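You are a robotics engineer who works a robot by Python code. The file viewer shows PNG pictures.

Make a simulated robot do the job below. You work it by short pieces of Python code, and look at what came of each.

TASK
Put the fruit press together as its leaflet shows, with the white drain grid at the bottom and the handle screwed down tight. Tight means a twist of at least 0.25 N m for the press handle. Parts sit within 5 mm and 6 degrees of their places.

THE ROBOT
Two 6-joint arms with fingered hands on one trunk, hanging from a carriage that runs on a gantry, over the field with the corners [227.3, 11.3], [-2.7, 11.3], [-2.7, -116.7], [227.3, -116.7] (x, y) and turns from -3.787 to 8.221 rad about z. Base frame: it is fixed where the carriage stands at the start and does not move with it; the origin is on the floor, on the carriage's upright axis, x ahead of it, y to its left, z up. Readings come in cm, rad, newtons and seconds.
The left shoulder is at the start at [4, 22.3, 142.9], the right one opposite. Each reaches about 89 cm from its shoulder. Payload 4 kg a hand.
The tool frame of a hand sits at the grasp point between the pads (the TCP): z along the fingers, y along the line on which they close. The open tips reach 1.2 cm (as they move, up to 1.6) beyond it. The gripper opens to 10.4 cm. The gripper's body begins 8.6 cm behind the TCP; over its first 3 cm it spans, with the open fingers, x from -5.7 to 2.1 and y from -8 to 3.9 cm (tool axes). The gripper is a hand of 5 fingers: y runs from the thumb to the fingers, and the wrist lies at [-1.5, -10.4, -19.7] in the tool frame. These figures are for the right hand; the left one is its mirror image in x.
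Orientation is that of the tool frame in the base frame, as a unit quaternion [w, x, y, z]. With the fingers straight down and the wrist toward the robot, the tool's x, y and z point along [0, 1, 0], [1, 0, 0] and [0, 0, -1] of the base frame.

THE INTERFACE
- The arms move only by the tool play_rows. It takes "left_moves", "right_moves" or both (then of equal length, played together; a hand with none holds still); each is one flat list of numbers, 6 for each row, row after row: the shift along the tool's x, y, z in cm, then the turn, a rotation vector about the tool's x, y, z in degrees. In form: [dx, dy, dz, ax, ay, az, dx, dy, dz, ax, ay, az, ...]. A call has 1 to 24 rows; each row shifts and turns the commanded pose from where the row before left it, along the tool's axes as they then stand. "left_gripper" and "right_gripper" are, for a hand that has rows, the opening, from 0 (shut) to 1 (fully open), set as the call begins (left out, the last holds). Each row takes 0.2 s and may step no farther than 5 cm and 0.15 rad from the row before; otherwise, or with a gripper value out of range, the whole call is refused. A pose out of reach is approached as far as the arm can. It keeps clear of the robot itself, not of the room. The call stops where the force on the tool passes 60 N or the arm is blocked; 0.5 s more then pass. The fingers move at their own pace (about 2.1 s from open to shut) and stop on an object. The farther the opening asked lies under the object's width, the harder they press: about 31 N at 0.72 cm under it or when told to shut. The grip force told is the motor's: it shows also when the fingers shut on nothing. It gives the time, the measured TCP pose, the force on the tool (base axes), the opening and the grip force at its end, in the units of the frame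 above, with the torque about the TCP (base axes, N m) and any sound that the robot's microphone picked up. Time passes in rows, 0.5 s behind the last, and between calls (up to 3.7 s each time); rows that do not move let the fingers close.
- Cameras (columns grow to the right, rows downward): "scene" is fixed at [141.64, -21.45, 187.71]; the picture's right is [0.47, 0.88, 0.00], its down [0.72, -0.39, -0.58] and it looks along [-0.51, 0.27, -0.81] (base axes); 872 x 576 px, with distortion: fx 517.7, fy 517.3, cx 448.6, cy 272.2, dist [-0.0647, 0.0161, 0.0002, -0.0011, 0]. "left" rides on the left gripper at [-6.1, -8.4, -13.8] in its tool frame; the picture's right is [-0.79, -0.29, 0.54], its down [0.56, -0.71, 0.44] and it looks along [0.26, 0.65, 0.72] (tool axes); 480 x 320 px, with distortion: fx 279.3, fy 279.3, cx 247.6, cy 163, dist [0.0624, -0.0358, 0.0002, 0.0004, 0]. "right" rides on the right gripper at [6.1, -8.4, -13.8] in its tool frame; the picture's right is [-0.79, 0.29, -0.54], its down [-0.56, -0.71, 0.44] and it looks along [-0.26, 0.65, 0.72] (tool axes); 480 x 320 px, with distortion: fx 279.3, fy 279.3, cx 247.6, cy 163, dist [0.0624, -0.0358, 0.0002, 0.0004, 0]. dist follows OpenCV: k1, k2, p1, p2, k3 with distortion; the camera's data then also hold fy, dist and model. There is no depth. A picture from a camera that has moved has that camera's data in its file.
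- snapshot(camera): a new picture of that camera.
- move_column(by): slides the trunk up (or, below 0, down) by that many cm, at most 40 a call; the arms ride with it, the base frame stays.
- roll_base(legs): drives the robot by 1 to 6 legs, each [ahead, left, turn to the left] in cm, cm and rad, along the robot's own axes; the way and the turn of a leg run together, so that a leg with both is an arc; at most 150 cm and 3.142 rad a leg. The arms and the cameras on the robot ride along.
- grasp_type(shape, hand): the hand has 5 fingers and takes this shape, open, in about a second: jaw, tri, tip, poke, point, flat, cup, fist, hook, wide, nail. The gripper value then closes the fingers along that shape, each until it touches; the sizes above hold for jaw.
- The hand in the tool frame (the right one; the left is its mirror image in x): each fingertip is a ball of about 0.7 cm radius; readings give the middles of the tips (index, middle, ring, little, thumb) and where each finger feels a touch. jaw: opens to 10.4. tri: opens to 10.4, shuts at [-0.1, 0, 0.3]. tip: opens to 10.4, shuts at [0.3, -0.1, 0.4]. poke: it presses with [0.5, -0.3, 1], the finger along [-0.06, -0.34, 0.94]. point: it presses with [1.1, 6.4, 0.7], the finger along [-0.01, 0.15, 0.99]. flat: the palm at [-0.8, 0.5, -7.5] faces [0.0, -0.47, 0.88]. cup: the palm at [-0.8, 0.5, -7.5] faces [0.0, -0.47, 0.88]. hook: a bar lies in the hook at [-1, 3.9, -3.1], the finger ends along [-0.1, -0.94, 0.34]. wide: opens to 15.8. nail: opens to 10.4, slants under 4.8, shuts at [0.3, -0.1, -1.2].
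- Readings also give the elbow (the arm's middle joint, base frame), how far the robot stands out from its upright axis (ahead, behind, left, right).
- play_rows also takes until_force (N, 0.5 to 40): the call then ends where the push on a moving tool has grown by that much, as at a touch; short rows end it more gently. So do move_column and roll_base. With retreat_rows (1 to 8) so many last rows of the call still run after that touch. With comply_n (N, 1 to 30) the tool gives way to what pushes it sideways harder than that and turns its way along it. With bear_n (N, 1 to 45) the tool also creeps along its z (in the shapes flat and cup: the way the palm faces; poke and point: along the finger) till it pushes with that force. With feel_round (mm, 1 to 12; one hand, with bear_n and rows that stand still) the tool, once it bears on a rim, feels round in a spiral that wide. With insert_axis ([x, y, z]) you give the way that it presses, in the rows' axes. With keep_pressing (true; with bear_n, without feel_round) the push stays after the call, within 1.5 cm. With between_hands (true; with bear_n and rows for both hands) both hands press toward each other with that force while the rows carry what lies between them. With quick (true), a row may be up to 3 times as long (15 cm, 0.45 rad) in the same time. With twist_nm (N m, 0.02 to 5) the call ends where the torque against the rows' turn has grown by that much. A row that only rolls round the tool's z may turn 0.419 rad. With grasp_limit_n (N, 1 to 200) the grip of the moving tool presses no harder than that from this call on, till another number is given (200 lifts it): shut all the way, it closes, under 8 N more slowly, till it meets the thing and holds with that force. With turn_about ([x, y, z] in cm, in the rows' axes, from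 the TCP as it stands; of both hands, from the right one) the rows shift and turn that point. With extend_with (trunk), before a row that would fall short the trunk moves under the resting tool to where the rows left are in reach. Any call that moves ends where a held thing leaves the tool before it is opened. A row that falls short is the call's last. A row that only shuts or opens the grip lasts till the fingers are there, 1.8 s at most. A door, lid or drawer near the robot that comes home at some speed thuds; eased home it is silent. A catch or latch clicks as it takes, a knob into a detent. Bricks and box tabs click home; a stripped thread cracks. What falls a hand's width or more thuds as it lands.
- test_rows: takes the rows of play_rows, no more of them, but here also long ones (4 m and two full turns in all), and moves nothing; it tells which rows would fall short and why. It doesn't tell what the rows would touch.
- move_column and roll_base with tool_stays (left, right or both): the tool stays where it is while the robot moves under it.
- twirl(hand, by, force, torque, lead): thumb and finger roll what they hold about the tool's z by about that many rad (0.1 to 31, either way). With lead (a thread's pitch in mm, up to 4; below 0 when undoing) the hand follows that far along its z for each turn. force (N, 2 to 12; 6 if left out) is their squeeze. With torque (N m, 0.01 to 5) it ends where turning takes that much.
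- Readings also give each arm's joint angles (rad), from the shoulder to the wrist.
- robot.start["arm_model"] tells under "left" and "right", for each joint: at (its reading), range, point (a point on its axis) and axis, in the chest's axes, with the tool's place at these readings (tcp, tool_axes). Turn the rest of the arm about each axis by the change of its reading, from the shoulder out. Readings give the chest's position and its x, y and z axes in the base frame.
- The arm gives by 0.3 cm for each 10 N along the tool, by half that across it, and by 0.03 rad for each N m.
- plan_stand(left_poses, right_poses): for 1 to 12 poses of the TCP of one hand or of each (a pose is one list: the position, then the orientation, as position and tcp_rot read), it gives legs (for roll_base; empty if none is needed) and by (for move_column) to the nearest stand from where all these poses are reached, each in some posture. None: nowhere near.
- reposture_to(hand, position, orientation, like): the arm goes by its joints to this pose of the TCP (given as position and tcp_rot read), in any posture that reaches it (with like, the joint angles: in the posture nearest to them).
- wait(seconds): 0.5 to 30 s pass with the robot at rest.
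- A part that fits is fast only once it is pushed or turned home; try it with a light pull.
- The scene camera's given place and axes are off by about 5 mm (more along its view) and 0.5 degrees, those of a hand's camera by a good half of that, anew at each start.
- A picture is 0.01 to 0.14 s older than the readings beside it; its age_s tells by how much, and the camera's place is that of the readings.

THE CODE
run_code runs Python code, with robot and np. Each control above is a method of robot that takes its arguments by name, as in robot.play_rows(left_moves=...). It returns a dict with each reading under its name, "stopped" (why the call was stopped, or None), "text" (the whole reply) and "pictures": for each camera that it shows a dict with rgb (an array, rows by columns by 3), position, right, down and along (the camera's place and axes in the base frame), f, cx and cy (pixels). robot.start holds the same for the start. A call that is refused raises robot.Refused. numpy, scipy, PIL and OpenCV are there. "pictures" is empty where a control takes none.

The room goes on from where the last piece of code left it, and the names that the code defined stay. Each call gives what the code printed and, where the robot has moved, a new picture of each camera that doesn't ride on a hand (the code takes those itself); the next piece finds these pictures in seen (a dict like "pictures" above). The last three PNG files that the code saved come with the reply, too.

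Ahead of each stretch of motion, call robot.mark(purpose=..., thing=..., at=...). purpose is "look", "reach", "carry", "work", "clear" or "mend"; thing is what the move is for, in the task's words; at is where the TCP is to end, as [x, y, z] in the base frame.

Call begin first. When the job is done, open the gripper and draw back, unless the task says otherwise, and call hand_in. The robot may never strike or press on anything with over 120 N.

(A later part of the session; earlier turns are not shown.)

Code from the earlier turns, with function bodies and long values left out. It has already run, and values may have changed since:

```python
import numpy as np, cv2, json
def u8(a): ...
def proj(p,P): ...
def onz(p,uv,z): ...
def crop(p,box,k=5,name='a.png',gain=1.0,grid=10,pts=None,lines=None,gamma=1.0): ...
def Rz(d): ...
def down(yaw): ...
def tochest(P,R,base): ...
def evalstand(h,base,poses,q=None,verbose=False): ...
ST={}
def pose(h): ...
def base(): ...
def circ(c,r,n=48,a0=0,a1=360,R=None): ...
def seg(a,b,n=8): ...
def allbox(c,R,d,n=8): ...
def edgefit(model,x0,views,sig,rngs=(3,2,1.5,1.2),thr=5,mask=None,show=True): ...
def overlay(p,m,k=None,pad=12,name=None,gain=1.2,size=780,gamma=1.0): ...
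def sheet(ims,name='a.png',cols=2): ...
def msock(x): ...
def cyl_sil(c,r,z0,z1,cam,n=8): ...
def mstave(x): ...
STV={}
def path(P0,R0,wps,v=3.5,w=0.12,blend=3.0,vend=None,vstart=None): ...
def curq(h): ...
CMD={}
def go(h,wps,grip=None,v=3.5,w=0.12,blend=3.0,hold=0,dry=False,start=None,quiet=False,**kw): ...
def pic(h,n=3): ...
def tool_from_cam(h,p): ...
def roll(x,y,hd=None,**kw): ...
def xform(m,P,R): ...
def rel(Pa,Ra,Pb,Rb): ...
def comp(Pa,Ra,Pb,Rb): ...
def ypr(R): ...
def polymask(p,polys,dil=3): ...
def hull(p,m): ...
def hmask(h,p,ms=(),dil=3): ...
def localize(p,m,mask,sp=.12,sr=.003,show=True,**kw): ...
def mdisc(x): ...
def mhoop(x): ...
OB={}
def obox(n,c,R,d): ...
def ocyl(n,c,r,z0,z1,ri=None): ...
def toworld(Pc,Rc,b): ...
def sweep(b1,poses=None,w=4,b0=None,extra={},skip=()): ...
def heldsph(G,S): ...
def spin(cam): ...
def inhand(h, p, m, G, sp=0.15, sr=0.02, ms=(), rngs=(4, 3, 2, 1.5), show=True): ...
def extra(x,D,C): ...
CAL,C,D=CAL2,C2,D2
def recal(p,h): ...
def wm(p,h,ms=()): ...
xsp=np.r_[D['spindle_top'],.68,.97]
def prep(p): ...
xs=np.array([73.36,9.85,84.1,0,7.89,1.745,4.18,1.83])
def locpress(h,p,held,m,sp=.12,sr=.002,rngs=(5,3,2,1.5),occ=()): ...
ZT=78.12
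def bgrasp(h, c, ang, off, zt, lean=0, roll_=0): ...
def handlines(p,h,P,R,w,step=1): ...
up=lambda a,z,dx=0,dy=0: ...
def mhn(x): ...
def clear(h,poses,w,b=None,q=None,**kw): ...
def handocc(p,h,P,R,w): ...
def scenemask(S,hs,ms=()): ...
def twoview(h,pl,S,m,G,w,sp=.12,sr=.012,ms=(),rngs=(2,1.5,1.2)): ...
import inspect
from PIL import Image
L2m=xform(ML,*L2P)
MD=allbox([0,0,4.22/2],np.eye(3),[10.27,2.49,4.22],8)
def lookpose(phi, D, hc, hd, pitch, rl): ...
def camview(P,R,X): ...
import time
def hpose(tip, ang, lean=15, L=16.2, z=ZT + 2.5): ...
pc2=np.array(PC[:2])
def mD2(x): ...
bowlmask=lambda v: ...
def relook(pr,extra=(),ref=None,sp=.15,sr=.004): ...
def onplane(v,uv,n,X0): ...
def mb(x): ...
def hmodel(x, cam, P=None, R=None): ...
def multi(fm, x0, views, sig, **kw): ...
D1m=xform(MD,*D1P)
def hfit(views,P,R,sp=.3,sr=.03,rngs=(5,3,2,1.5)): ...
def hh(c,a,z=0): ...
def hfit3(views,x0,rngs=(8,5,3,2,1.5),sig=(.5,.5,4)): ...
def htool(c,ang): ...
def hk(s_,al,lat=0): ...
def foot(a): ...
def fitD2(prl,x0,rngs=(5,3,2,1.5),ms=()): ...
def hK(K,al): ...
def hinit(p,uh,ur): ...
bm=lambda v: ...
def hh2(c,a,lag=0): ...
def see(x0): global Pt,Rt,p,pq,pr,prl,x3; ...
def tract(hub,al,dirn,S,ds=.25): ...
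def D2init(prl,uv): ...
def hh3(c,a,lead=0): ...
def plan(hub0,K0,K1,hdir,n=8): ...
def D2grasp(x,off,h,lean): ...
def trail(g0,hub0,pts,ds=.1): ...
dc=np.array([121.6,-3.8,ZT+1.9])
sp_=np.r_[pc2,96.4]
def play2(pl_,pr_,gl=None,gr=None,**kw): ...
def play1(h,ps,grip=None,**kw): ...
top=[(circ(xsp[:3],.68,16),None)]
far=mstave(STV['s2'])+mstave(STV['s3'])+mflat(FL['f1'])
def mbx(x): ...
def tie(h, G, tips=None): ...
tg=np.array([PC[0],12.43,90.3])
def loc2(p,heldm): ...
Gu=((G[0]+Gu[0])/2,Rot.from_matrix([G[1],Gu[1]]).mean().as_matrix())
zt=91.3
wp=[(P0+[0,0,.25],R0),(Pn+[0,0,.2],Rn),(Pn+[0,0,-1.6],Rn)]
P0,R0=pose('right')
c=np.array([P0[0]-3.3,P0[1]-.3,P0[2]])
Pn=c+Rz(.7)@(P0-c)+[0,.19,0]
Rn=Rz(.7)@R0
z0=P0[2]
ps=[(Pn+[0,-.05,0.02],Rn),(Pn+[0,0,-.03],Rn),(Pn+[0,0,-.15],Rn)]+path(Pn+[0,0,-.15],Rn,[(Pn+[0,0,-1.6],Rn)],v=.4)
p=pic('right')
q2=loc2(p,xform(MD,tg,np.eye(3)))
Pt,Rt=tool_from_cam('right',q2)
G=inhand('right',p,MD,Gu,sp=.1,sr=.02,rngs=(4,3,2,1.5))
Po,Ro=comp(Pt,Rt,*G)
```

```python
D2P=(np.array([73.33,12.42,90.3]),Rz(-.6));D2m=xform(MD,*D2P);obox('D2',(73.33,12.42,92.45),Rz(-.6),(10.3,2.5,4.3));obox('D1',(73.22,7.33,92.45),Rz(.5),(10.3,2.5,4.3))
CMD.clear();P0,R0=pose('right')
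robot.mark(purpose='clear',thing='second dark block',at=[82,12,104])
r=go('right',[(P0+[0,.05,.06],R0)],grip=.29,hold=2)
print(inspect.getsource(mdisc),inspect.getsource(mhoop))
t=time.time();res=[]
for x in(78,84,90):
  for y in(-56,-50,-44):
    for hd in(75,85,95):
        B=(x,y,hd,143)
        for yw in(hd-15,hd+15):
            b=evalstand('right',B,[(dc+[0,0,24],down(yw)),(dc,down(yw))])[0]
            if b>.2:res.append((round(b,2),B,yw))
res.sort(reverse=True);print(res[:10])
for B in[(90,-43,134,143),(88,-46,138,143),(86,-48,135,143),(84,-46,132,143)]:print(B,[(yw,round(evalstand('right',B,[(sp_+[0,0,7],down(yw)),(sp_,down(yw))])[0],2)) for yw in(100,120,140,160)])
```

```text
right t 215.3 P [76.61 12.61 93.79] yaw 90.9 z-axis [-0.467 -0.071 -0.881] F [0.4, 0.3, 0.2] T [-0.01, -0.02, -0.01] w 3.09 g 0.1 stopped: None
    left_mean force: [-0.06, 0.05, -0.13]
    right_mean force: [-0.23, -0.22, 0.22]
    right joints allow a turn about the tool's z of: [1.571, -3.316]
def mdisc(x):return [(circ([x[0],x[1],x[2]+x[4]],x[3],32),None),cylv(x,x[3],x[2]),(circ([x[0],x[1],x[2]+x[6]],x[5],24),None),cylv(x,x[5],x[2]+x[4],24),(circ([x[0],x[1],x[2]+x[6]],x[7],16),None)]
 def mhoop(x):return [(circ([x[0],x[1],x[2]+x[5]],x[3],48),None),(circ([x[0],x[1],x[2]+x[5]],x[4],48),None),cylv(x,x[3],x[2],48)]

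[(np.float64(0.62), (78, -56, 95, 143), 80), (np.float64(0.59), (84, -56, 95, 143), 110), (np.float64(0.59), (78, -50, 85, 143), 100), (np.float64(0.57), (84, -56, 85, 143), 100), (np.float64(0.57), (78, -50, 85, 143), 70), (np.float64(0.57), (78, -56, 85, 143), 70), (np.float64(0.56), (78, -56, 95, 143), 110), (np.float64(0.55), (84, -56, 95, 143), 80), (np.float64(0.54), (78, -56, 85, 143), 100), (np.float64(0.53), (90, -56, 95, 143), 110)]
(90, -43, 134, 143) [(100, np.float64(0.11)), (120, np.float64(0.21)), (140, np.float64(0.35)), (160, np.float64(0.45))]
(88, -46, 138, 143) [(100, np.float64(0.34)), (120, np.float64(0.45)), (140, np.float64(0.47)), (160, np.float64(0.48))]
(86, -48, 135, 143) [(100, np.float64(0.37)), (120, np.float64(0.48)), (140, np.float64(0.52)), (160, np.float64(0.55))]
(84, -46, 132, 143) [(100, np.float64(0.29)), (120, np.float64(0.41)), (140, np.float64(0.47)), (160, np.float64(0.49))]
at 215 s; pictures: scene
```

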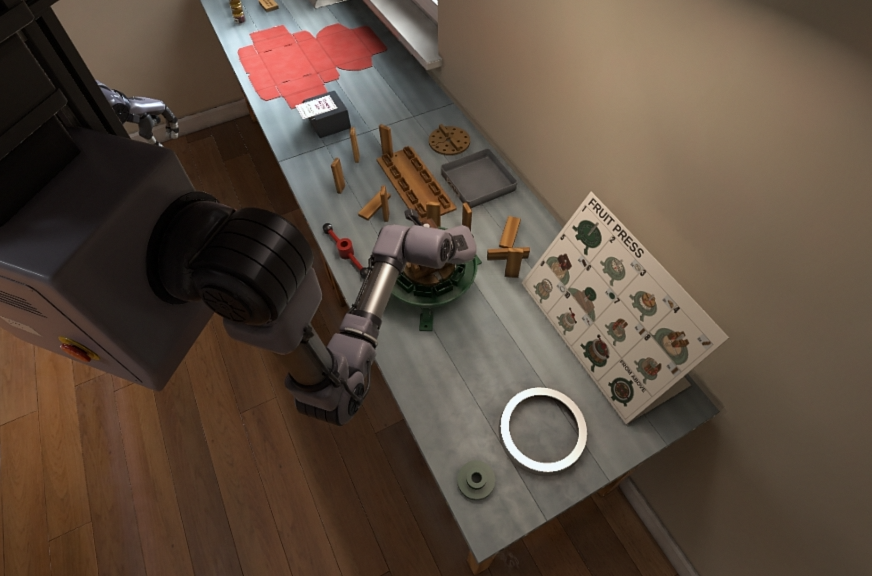

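```python
B5=(84,-54,92,143.);b0=base()
preK=(dc+[0,0,20],down(100))
Rw=toworld(*tochest(*preK,B5),b0);print(Rw[0])
P0,R0=CMD['right'];wp=[(P0+[1.2,.2,3],R0),Rw]
ps=go('right',wp,dry=True,blend=1);print(clear('right',ps,3.1,b=b0,q=curq('right')))
r=go('right',wp,blend=1)
p=pic('right');s=pic('scene')
Image.fromarray(u8(p['rgb'])).resize((1440,960),Image.BICUBIC).save('a.png');pD=p
sweep(B5,w=5)
```

```text
[84.894 19.688 99.97 ]
rows 11 ok True (np.float64(0.48), np.float64(0.36), array([ 0.018,  0.522,  1.889,  0.533, -1.217,  0.025]))
[(0.48, 'D2', 'thumb', 0), (1.4, 'D1', 'thumb', 0), (2.36, 'spindle', 'thumb', 0), (2.96, 'L2', 'middle', 0)]
right t 218.0 P [84.82 19.81 99.84] yaw 141.8 z-axis [-0.003 -0.004 -1.   ] F [-0.9, -0.2, 0.6] T [0.02, -0.02, 0.02] w 3.09 g 0.0 stopped: None
    right joints allow a turn about the tool's z of: [2.094, -1.571]
sweep left [(17.96, 's6', 'middle', 0), (21.41, 's7', 'index', 0), (25.51, 'handle', 'index', 0)]
sweep right [(8.8, 'D2', 'index', 0), (10.63, 'L2', 'index', 0), (11.13, 's1', 'middle', 0)]
at 218 s; pictures: scene, a.png
```

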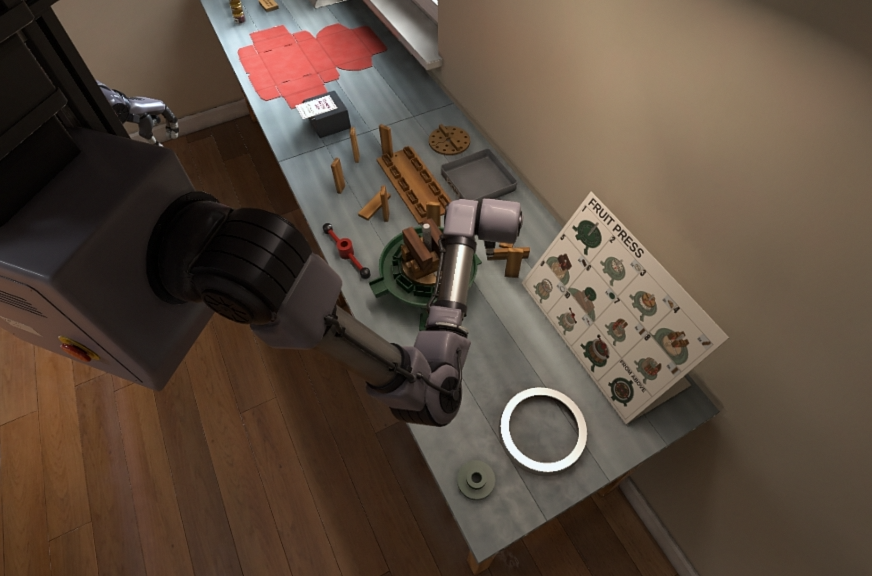

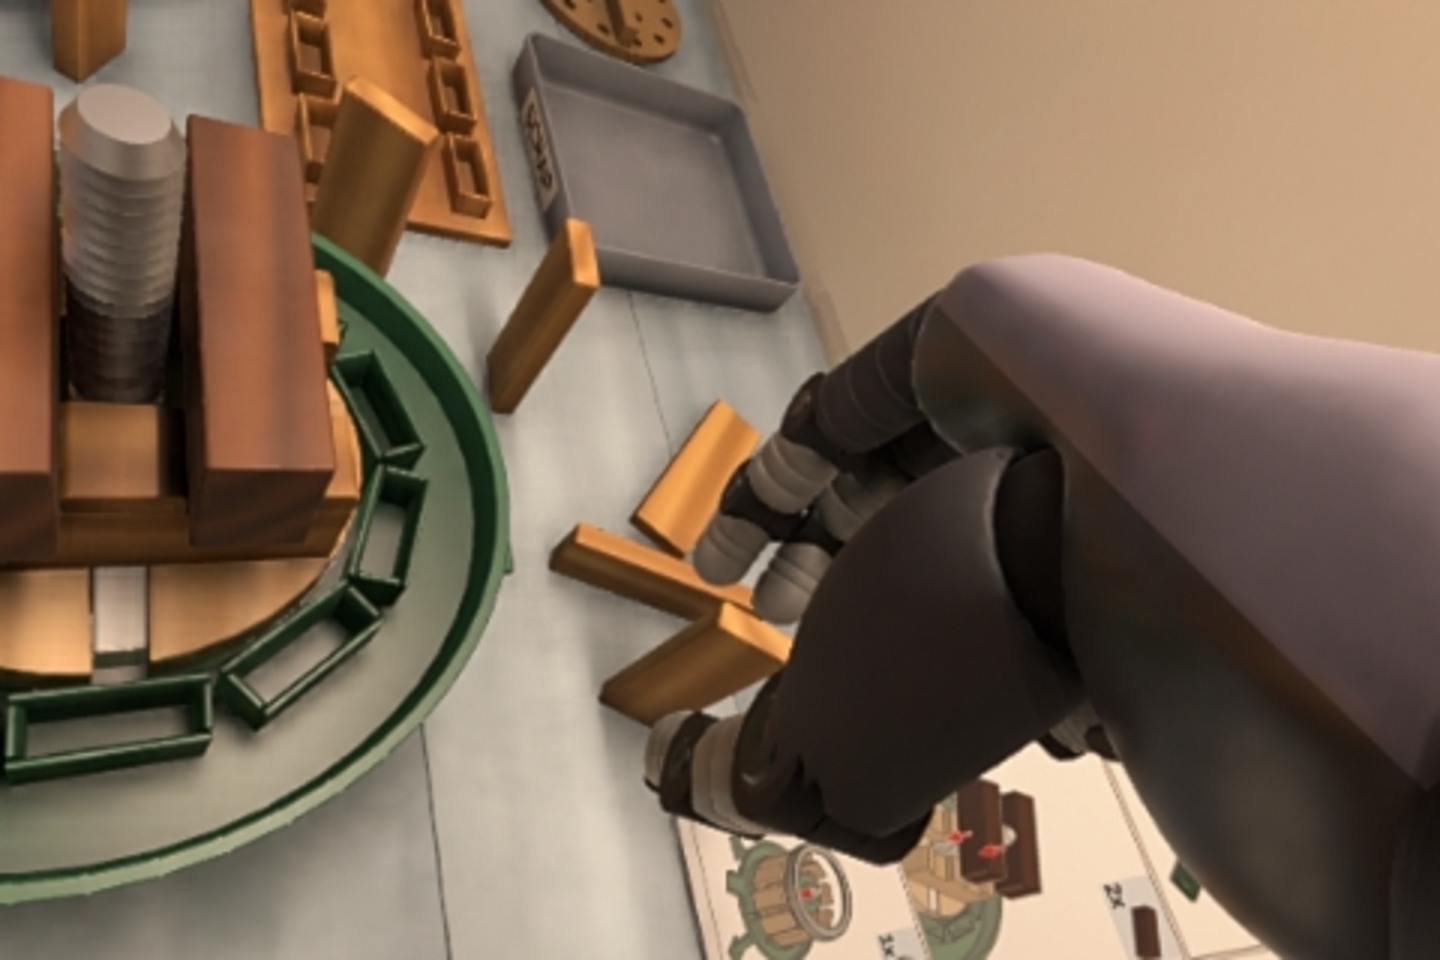

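```python
robot.mark(purpose='reach',thing='thrust disc',at=list(np.round(dc,1)))
r=roll(*B5[:3])
p=pic('right');s=pic('scene',6)
qD=localize(pD,far+top+spin(pD['position'])+[(circ(np.r_[pc2,86.2],11.9,60),None)]+msock(xs),hmask('right',pD,[D1m,D2m]),sp=.2,sr=.004,rngs=(6,3,2,1.5))
def mb2(x):
    f=lambda c,a,z:allbox([c[0],c[1],z+x[10]/2],Rz(a),(x[8],x[9],x[10]),8)
    return f(x[0:2],x[2],x[3])+f(x[4:6],x[6],x[7])
xDD=edgefit(mb2,[73.22,7.33,.5,90.3,73.33,12.42,-.6,90.3,10.28,2.5,4.25],[dict(qD,mask=hmask('right',qD)),s],[.3,.3,2,.4,.3,.3,2,.4,.1,.05,.15],rngs=(4,3,2,1.5))
sheet([overlay(qD,mb2(xDD)+L2m,size=700),overlay(s,mb2(xDD)+L2m,size=700,gain=1.6)])
Image.fromarray(u8(p['rgb'])).resize((1440,960),Image.BICUBIC).save('b.png')
```

```text
base [ 84.16 -53.93  91.94 142.89] None []
n [293] med 0.2928392964423434 x [-0.158  0.146 -0.046 -0.001 -0.     0.003]
n [103, 121] med 0.28625587895356824 x [73.124  7.405  0.585 89.273 73.044 12.575 -0.547 89.417 10.331  2.517  5.355]
at 221 s; pictures: scene, a.png, b.png
```

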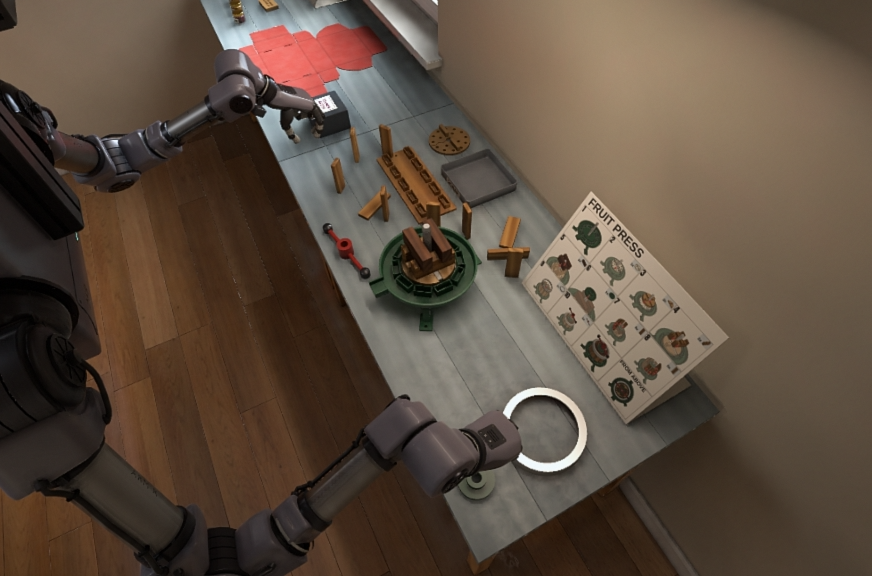

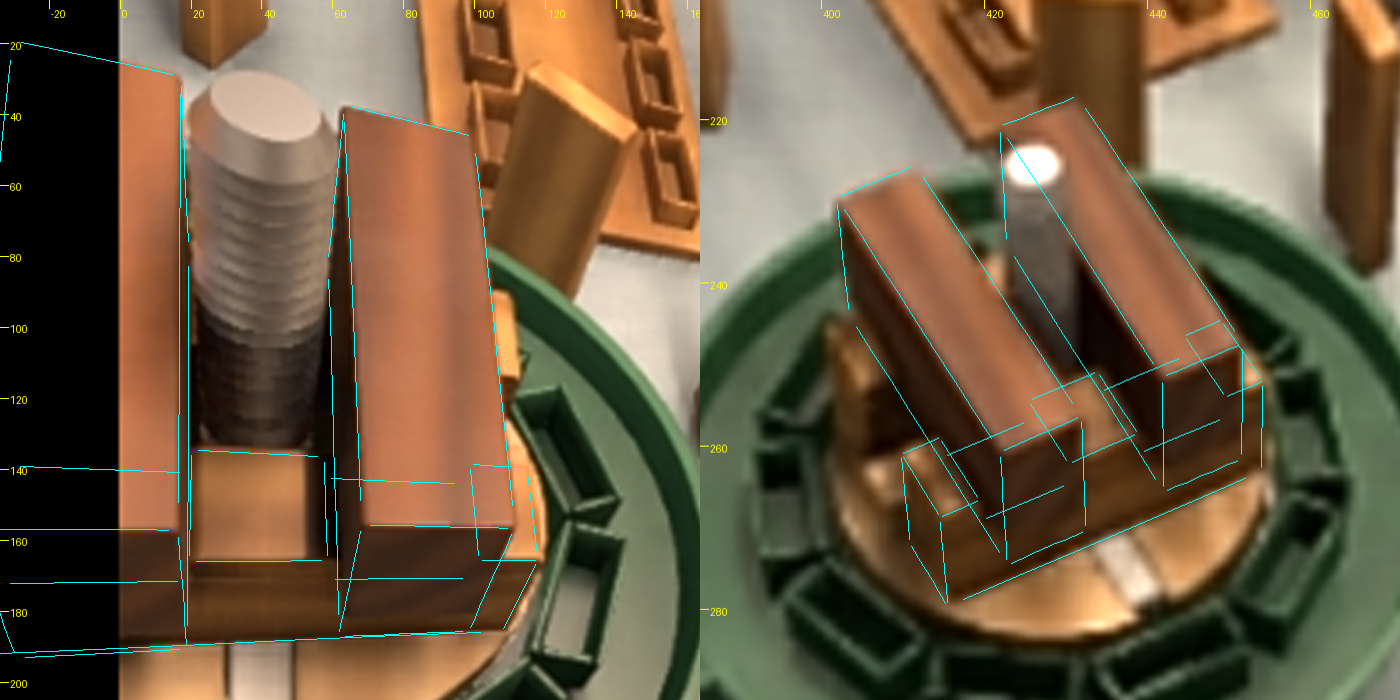

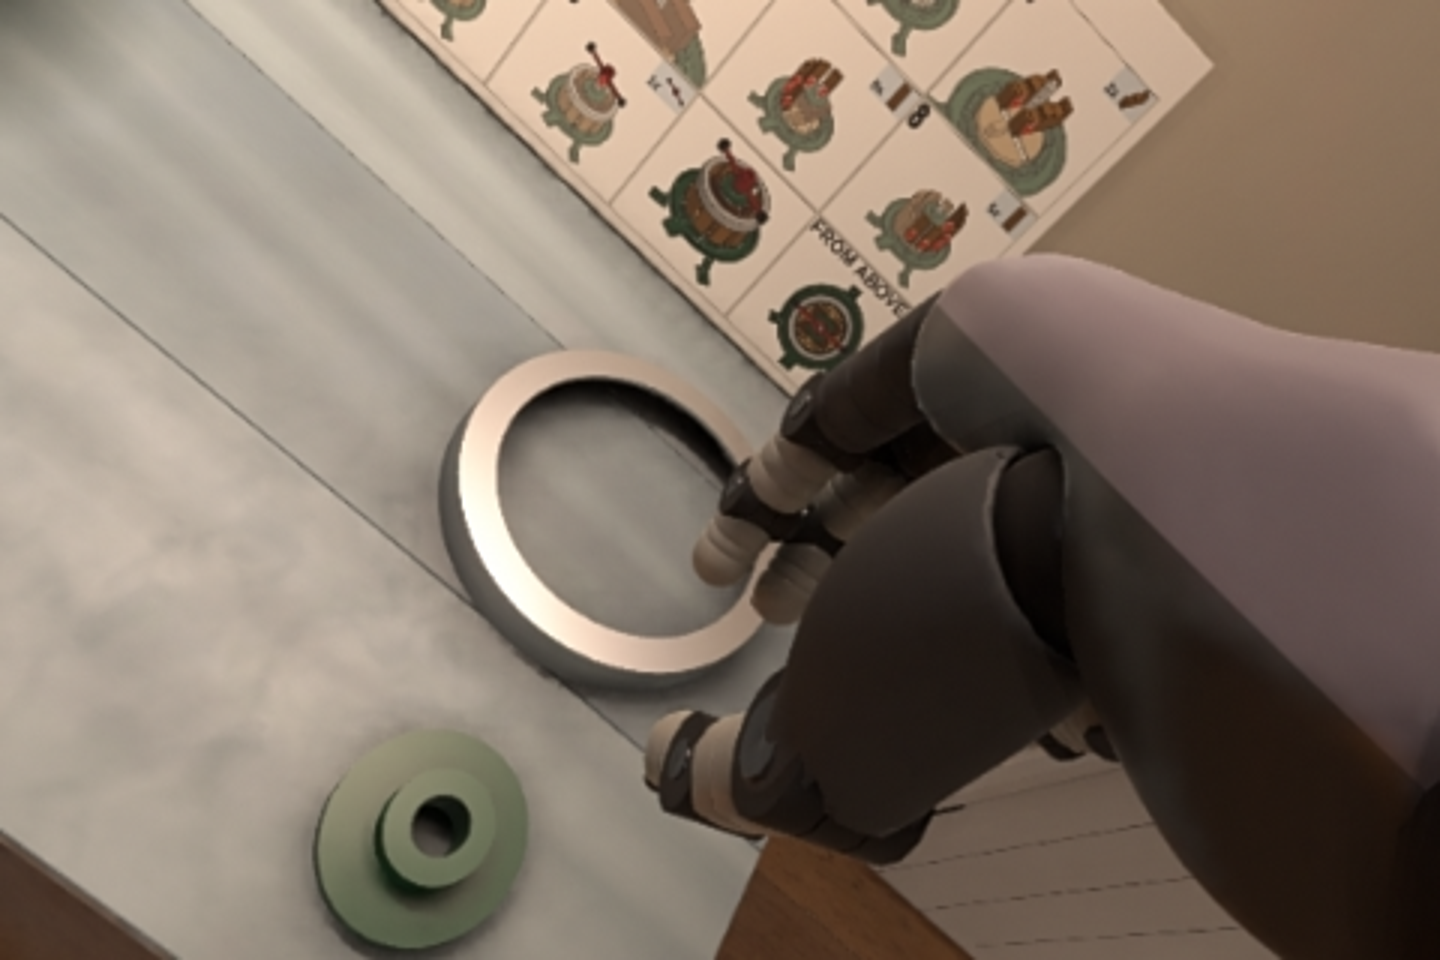

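```python
def rect(c,a,z,L,W,n=10):
    R=Rz(a);k=[np.r_[c[:2],z]+R@[sx*L/2,sy*W/2,0] for sx,sy in((1,1),(-1,1),(-1,-1),(1,-1))]
    return [(seg(k[i]+(k[(i+1)%4]-k[i])*.06,k[(i+1)%4]-(k[(i+1)%4]-k[i])*.06,n if i%2==0 else 5),None) for i in range(4)]
def mb3(x):return rect(x[0:2],x[2],x[3],x[8],x[9])+rect(x[4:6],x[6],x[7],x[8],x[9])+[(circ([x[10],x[11],x[12]],.7,20),None)]
vD=dict(qD,mask=hmask('right',qD));vs=dict(s)
x0=[73.15,7.38,.5,94.6,73.1,12.5,-.6,94.7,10.3,2.5,*xsp[:3]]
xDD=edgefit(mb3,x0,[vD,vs],[.3,.3,2,.4,.3,.3,2,.4,.1,.05,.2,.2,.2],rngs=(3,2,1.5));print(xsp)
for z in(94.45,94.6,94.75):
  for v in(vD,vs):
    x0[3]=x0[7]=z;edgefit(mb3,x0,[v],[.3,.3,2,.001,.3,.3,2,.001,.1,.05,.2,.2,.001],rngs=(3,2,1.5))
```

```text
n [61, 76] med 0.13262382423479094 x [73.167  7.366  0.779 94.639 72.993 12.567  0.121 94.715 10.356  2.559 73.349  9.848 99.6  ]
[73.304  9.832 99.553  0.68   0.97 ]
n [61] med 0.11420009522888573 x [72.951  7.35   0.556 94.45  72.78  12.616 -0.018 94.45  10.492  2.588 73.295  9.852 99.553]
n [75] med 0.12474735843309284 x [73.098  7.435  0.909 94.45  72.879 12.609  0.888 94.45  10.366  2.616 73.375  9.822 99.553]
n [61] med 0.11562093450645627 x [73.065  7.367  0.547 94.6   72.902 12.591 -0.009 94.6   10.405  2.568 73.295  9.852 99.553]
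n [76] med 0.10675420061984392 x [73.208  7.388  0.944 94.6   72.985 12.564  0.753 94.6   10.349  2.604 73.375  9.822 99.553]
n [60] med 0.10241690813326815 x [73.183  7.378  0.533 94.75  73.016 12.564  0.089 94.75  10.331  2.552 73.295  9.852 99.553]
n [76] med 0.11547274958544901 x [73.321  7.343  0.887 94.75  73.098 12.511  0.714 94.75  10.335  2.598 73.375  9.822 99.553]
at 221 s; pictures: none, as the robot has not moved
```

```python
D1P=(np.array([73.17,7.37,94.66-4.22]),Rz(.7));D2P=(np.array([73.0,12.56,94.69-4.22]),Rz(.2));D1m=rect(*[D1P[0],.7,94.66,10.35,2.55]);D2m=rect(D2P[0],.2,94.69,10.35,2.55)
D1b=allbox([73.17,7.37,92.5],Rz(.7),(10.33,2.54,4.32),8);D2b=allbox([73.0,12.56,92.52],Rz(.2),(10.33,2.54,4.32),8)
obox('D1',(73.17,7.37,92.5),Rz(.7),(10.33,2.54,4.32));obox('D2',(73.0,12.56,92.52),Rz(.2),(10.33,2.54,4.32))
pk1=dict(p,mask=hmask('right',p))
c0=np.ravel(onz(p,np.array([[146.5,275.5]]),ZT+2.45));print(c0)
vs_=[v for k,v in C.items() if 8<proj(v,dc[None])[0][0]<v['rgb'].shape[1]-8 and 8<proj(v,dc[None])[0][1]<v['rgb'].shape[0]-8];print([k for k,v in C.items() if any(v is w for w in vs_)])
xK=edgefit(mdisc,[c0[0],c0[1],ZT,3.8,.8,1.9,2.45,1.05],[pk1,C['S0']],[.4,.4,.05,.2,.3,.2,.4,.1],rngs=(3,2,1.5))
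sheet([overlay(v,mdisc(xK),size=600) for v in [pk1]+vs_[:3]])
```

```text
[121.836  -4.093  80.57 ]
['S0', 'L10']
n [84, 76] med 0.14952166365025188 x [121.786  -4.058  79.311   3.777   0.04    1.986   1.337   1.048]
at 221 s; pictures: a.png
```

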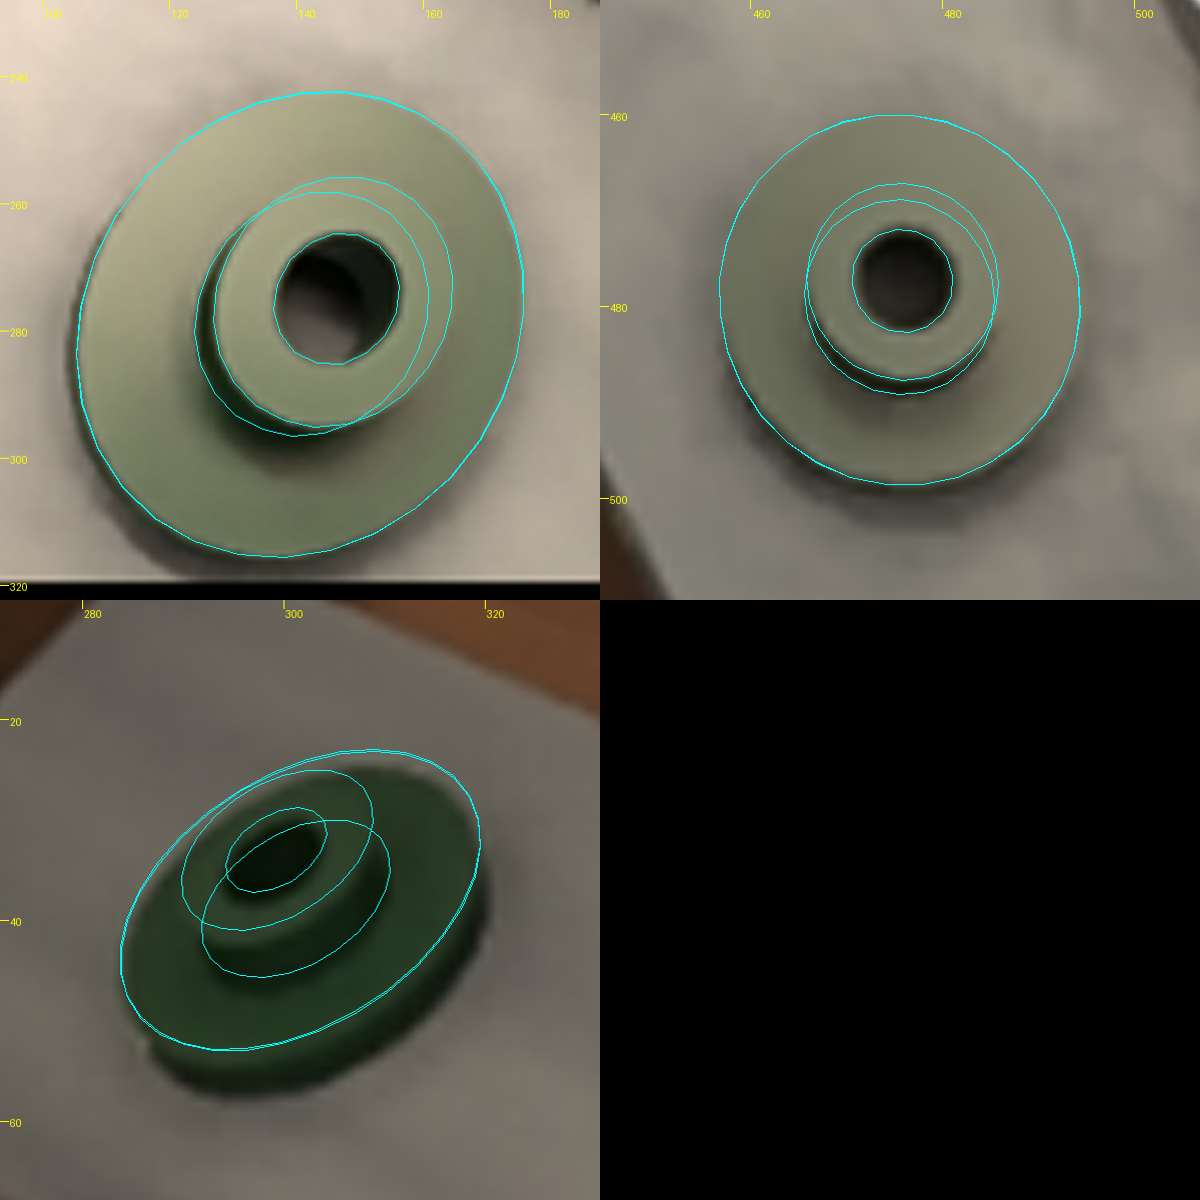

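```python
def mK(x):return mdisc([x[0],x[1],ZT,x[2],x[3],x[4],x[5],x[6]])
xk=edgefit(mK,[121.8,-4.06,3.8,.9,1.98,2.2,1.05],[pk1,C['S0'],C['L10']],[.4,.4,.1,.1,.1,.15,.1],rngs=(1.5,1.2,1))
MK=mdisc([0,0,0,*xk[2:]])
sheet([overlay(v,mK(xk),size=600) for v in [pk1,C['L10']]])
R=down(100);gK=(np.r_[xk[:2],ZT+xk[3]+1.2]+R@[.15,.1,0],R)
ocyl('disc',xk[:2],3.8,ZT,ZT+xk[3]);ocyl('boss',xk[:2],2.0,ZT,ZT+xk[5])
CMD.clear();wp=[up(gK,7),up(gK,.5)]
ps=go('right',wp,dry=True,v=3);print(clear('right',ps+[gK],5.8))
r=go('right',wp,v=3,grip=.55)
p=pic('right');pk2=dict(p,mask=hmask('right',p))
xk2=edgefit(mK,xk,[pk2],[.4,.4,.02,.05,.02,.05,.02],rngs=(5,3,2,1.5))
Pt,Rt=tool_from_cam('right',p);print(Pt,Rt.T@(np.r_[xk2[:2],ZT+xk2[5]]-Pt),ST['right_fingertips'])
overlay(p,mK(xk2),name='b.png',size=800)
```

```text
n [81, 63, 95] med 0.1893280554388388 x [121.802  -3.962   3.809   0.879   2.009   2.28    1.043]
rows 8 ok True (np.float64(0.67), np.float64(0.33), array([ 0.085,  0.301,  1.279,  0.505, -0.755, -0.329]))
[(0.15, 'disc', 'index', 8), (0.9, 'boss', 'thumb', 7), (1.03, 'table', 'index', 8), (3.36, 'hoop', 'middle', 8)]
right t 222.5 P [121.54  -3.95  80.6 ] yaw 100.1 z-axis [-0.004  0.004 -1.   ] F [0.1, 1.4, 0.2] T [0.01, 0.04, 0.02] w 5.65 g 0.0 stopped: None
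    right joints allow a turn about the tool's z of: [2.269, -1.047]
n [40] med 0.1305472031463801 x [121.66   -4.002   3.797   0.912   2.001   2.261   1.05 ]
[121.611  -3.845  80.607] [-0.022 -0.164  0.225] [[0.93, 3.55, 0.46], [-0.95, 3.53, 0.36], [-2.61, -0.7, -5.61], [-4.21, -0.84, -6.13], [-0.04, -3.65, 0.35]]
at 223 s; pictures: scene, a.png, b.png
```

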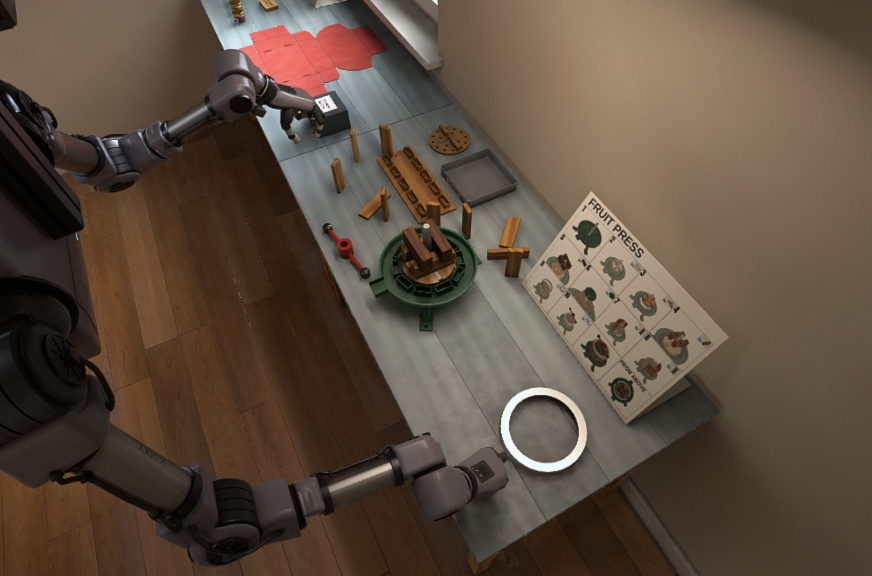

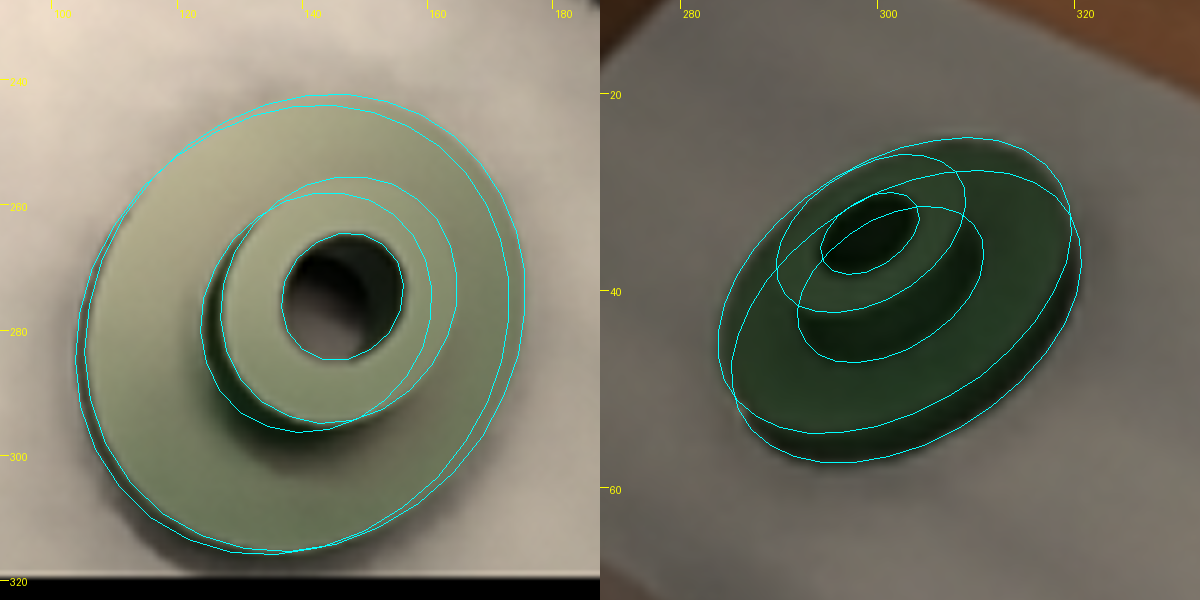

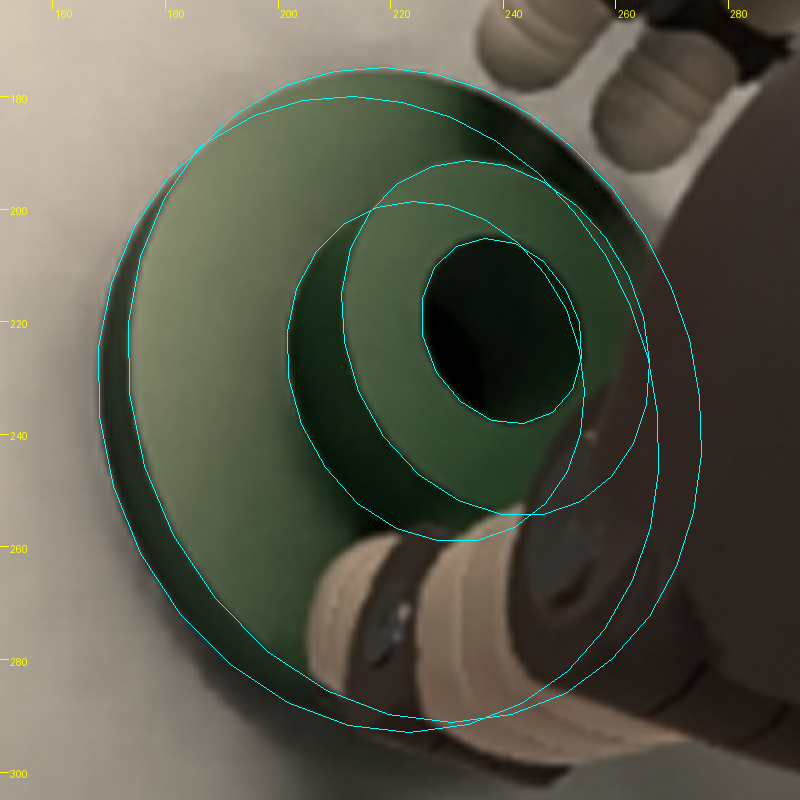

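```python
P0,R0=CMD['right'];g=(P0+R0@[.08,-.05,.38],R0)
r=go('right',[g],grip=0,hold=4)
p=pic('right');xk3=edgefit(mK,xk2,[dict(p,mask=hmask('right',p))],[.4,.4,.02,.02,.02,.02,.02],rngs=(5,3,2,1.5))
Pt,Rt=tool_from_cam('right',p);xk[2:]=(xk[2:]+xk2[2:])/2;MK=mdisc([0,0,0,*xk[2:]]);GK=rel(Pt,Rt,np.r_[xk3[:2],ZT],np.eye(3));print(GK[0],Pt)
OB.pop('disc');OB.pop('boss')
if ST['right_width']>2.5 and ST['right_gripper_force']>10:
    robot.mark(purpose='carry',thing='thrust disc',at=[73.4,9.85,96.7])
    B6=(85,-49,137,143.)
    t_=toworld(*tochest(np.r_[pc2+[1.5,0],104.5],down(145),B6),base());print(t_[0])
    wp=[up(g,8),t_];ps=go('right',wp,dry=True)
    r=go('right',wp)
    p=pic('right');GK2=inhand('right',p,MK,GK,sp=.15,sr=.03,rngs=(5,3,2,1.5));print(GK2)
    Pt,Rt=tool_from_cam('right',p);overlay(p,xform(MK,*comp(Pt,Rt,*GK2)),name='a.png',size=800)
    SK=np.array([[3.3*np.cos(a),3.3*np.sin(a),.45,.5] for a in np.arange(0,6.28,.3)])
    sweep(B6,w=4,extra={'right':heldsph(GK2,SK)})
```

```text
right t 224.0 P [121.56  -4.01  80.37] yaw 100.1 z-axis [-0.002  0.002 -1.   ] F [0.3, 0.3, 0.3] T [0.01, 0.03, 0.01] w 3.31 g 20.2 stopped: None
    left_mean force: [-0.13, -0.11, -0.05]
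    right_mean force: [0.04, 0.18, 0.05]
    right_touch: [[0.53, 1.7, 0.41], [-0.85, 1.85, 0.33], -, -, [-0.12, -2.1, 0.32]]
    right joints allow a turn about the tool's z of: [2.269, -1.047]
n [36] med 0.12461189690782248 x [121.784  -4.208   3.794   0.916   1.994   2.262   1.05 ]
[-0.102 -0.048  2.127] [121.68   -4.185  80.247]
[118.656  -5.218 104.39 ]
rows 9 ok True (np.float64(0.45), np.float64(0.3), array([ 0.019,  0.495,  2.064,  0.486, -1.377,  0.103]))
right t 226.2 P [118.58  -5.36 104.49] yaw 100.0 z-axis [-0.002  0.004 -1.   ] F [0.0, 0.1, -3.1] T [0.0, 0.01, 0.01] w 2.64 g 30.7 stopped: None
    right_touch: [[0.63, 1.64, 0.43], [-0.78, 1.98, 0.41], -, -, [-0.1, -2.01, 0.26]]
    right joints allow a turn about the tool's z of: [1.92, -1.571]
n [40] med 0.15125677310571142 x [ 0.023  0.137 -0.079 -0.004  0.003  0.   ]
(array([-0.141,  0.075,  2.206]), array([[-0.985, -0.174, -0.002],
       [-0.174,  0.985,  0.007],
       [ 0.001,  0.007, -1.   ]]))
sweep left [(18.04, 's6', 'middle', 0), (21.6, 's7', 'index', 0), (25.48, 'handle', 'index', 0)]
sweep right [(2.7, 'spindle', 'held', 0), (7.54, 'D2', 'held', 0), (7.58, 'D1', 'held', 0)]
at 226 s; pictures: scene, a.png
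```

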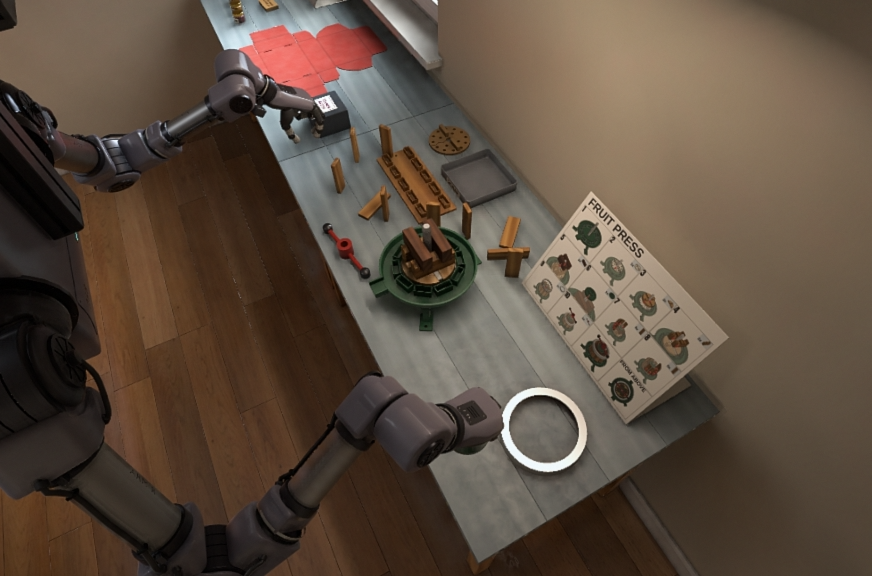

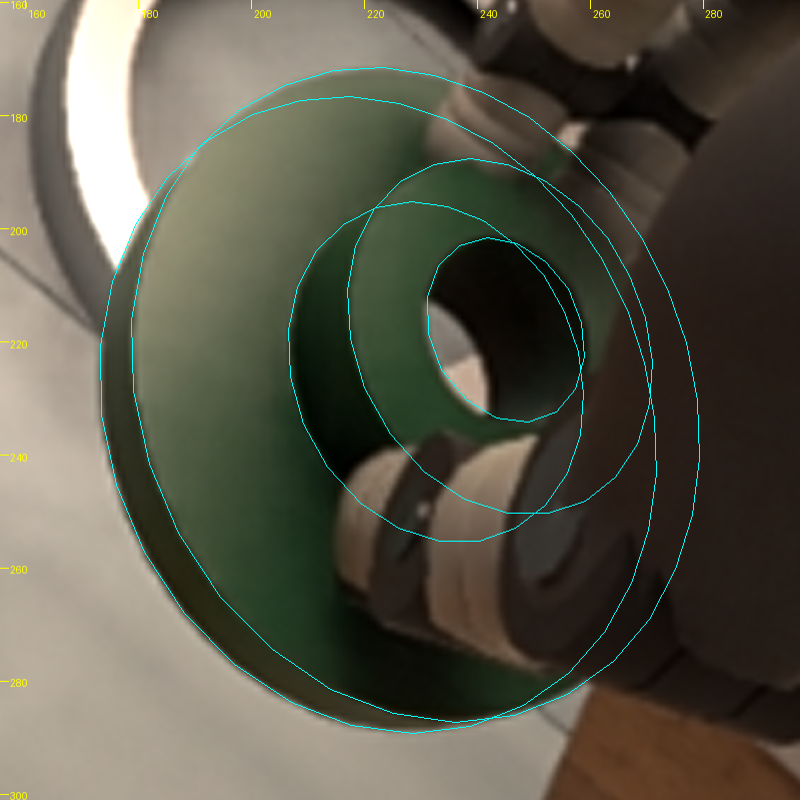

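```python
r=roll(*B6[:3])
p=pic('right');s=pic('scene')
GK=inhand('right',p,MK,GK2,sp=.1,sr=.02,rngs=(3,2,1.5));Pt,Rt=tool_from_cam('right',p);held=xform(MK,*comp(Pt,Rt,*GK))
topm=[(circ([73.33,9.84,99.57],.70,40),None)]
def loc3(h,p,heldms,extra=[],sp=.2,sr=.004):
    spm_=polymask(p,[hull(p,[(circ(np.r_[pc2,z],1.0,16),None) for z in(94,99.6)])],1)
    return localize(p,topm+cyl_sil(np.array([73.33,9.84,0]),.97,95,98.7,p['position'],12)+[(circ(np.r_[pc2,86.2],11.9,60),None)]+D1m+D2m+extra,hmask(h,p,heldms),sp=sp,sr=sr,rngs=(8,5,3,2,1.5))
q=loc3('right',p,[held],mstave(STV['s7'])+mstave(STV['s3'])+mstave(STV['s2']))
Pt,Rt=tool_from_cam('right',q);Po,Ro=comp(Pt,Rt,*GK);print(Pt,pose('right')[0],Po,Ro[:,2])
crop(q,(0,60,330,320),k=4,name='a.png',gamma=.8,grid=20,lines=[l for l,_ in topm+D1m+D2m+xform(MK,Po,Ro)])
```

```text
base [ 84.97 -49.07 136.92 142.98] None []
n [36] med 0.2223374614964346 x [-0.    -0.08  -0.006 -0.011  0.005 -0.   ]
n [148] med 0.28307571586676794 x [ 0.337  0.248 -0.64   0.004  0.017  0.01 ]
[ 75.046   9.526 104.969] [ 75.     9.68 104.3 ] [ 75.082   9.57  102.755] [-0.012  0.021  1.   ]
at 229 s; pictures: scene, a.png
```

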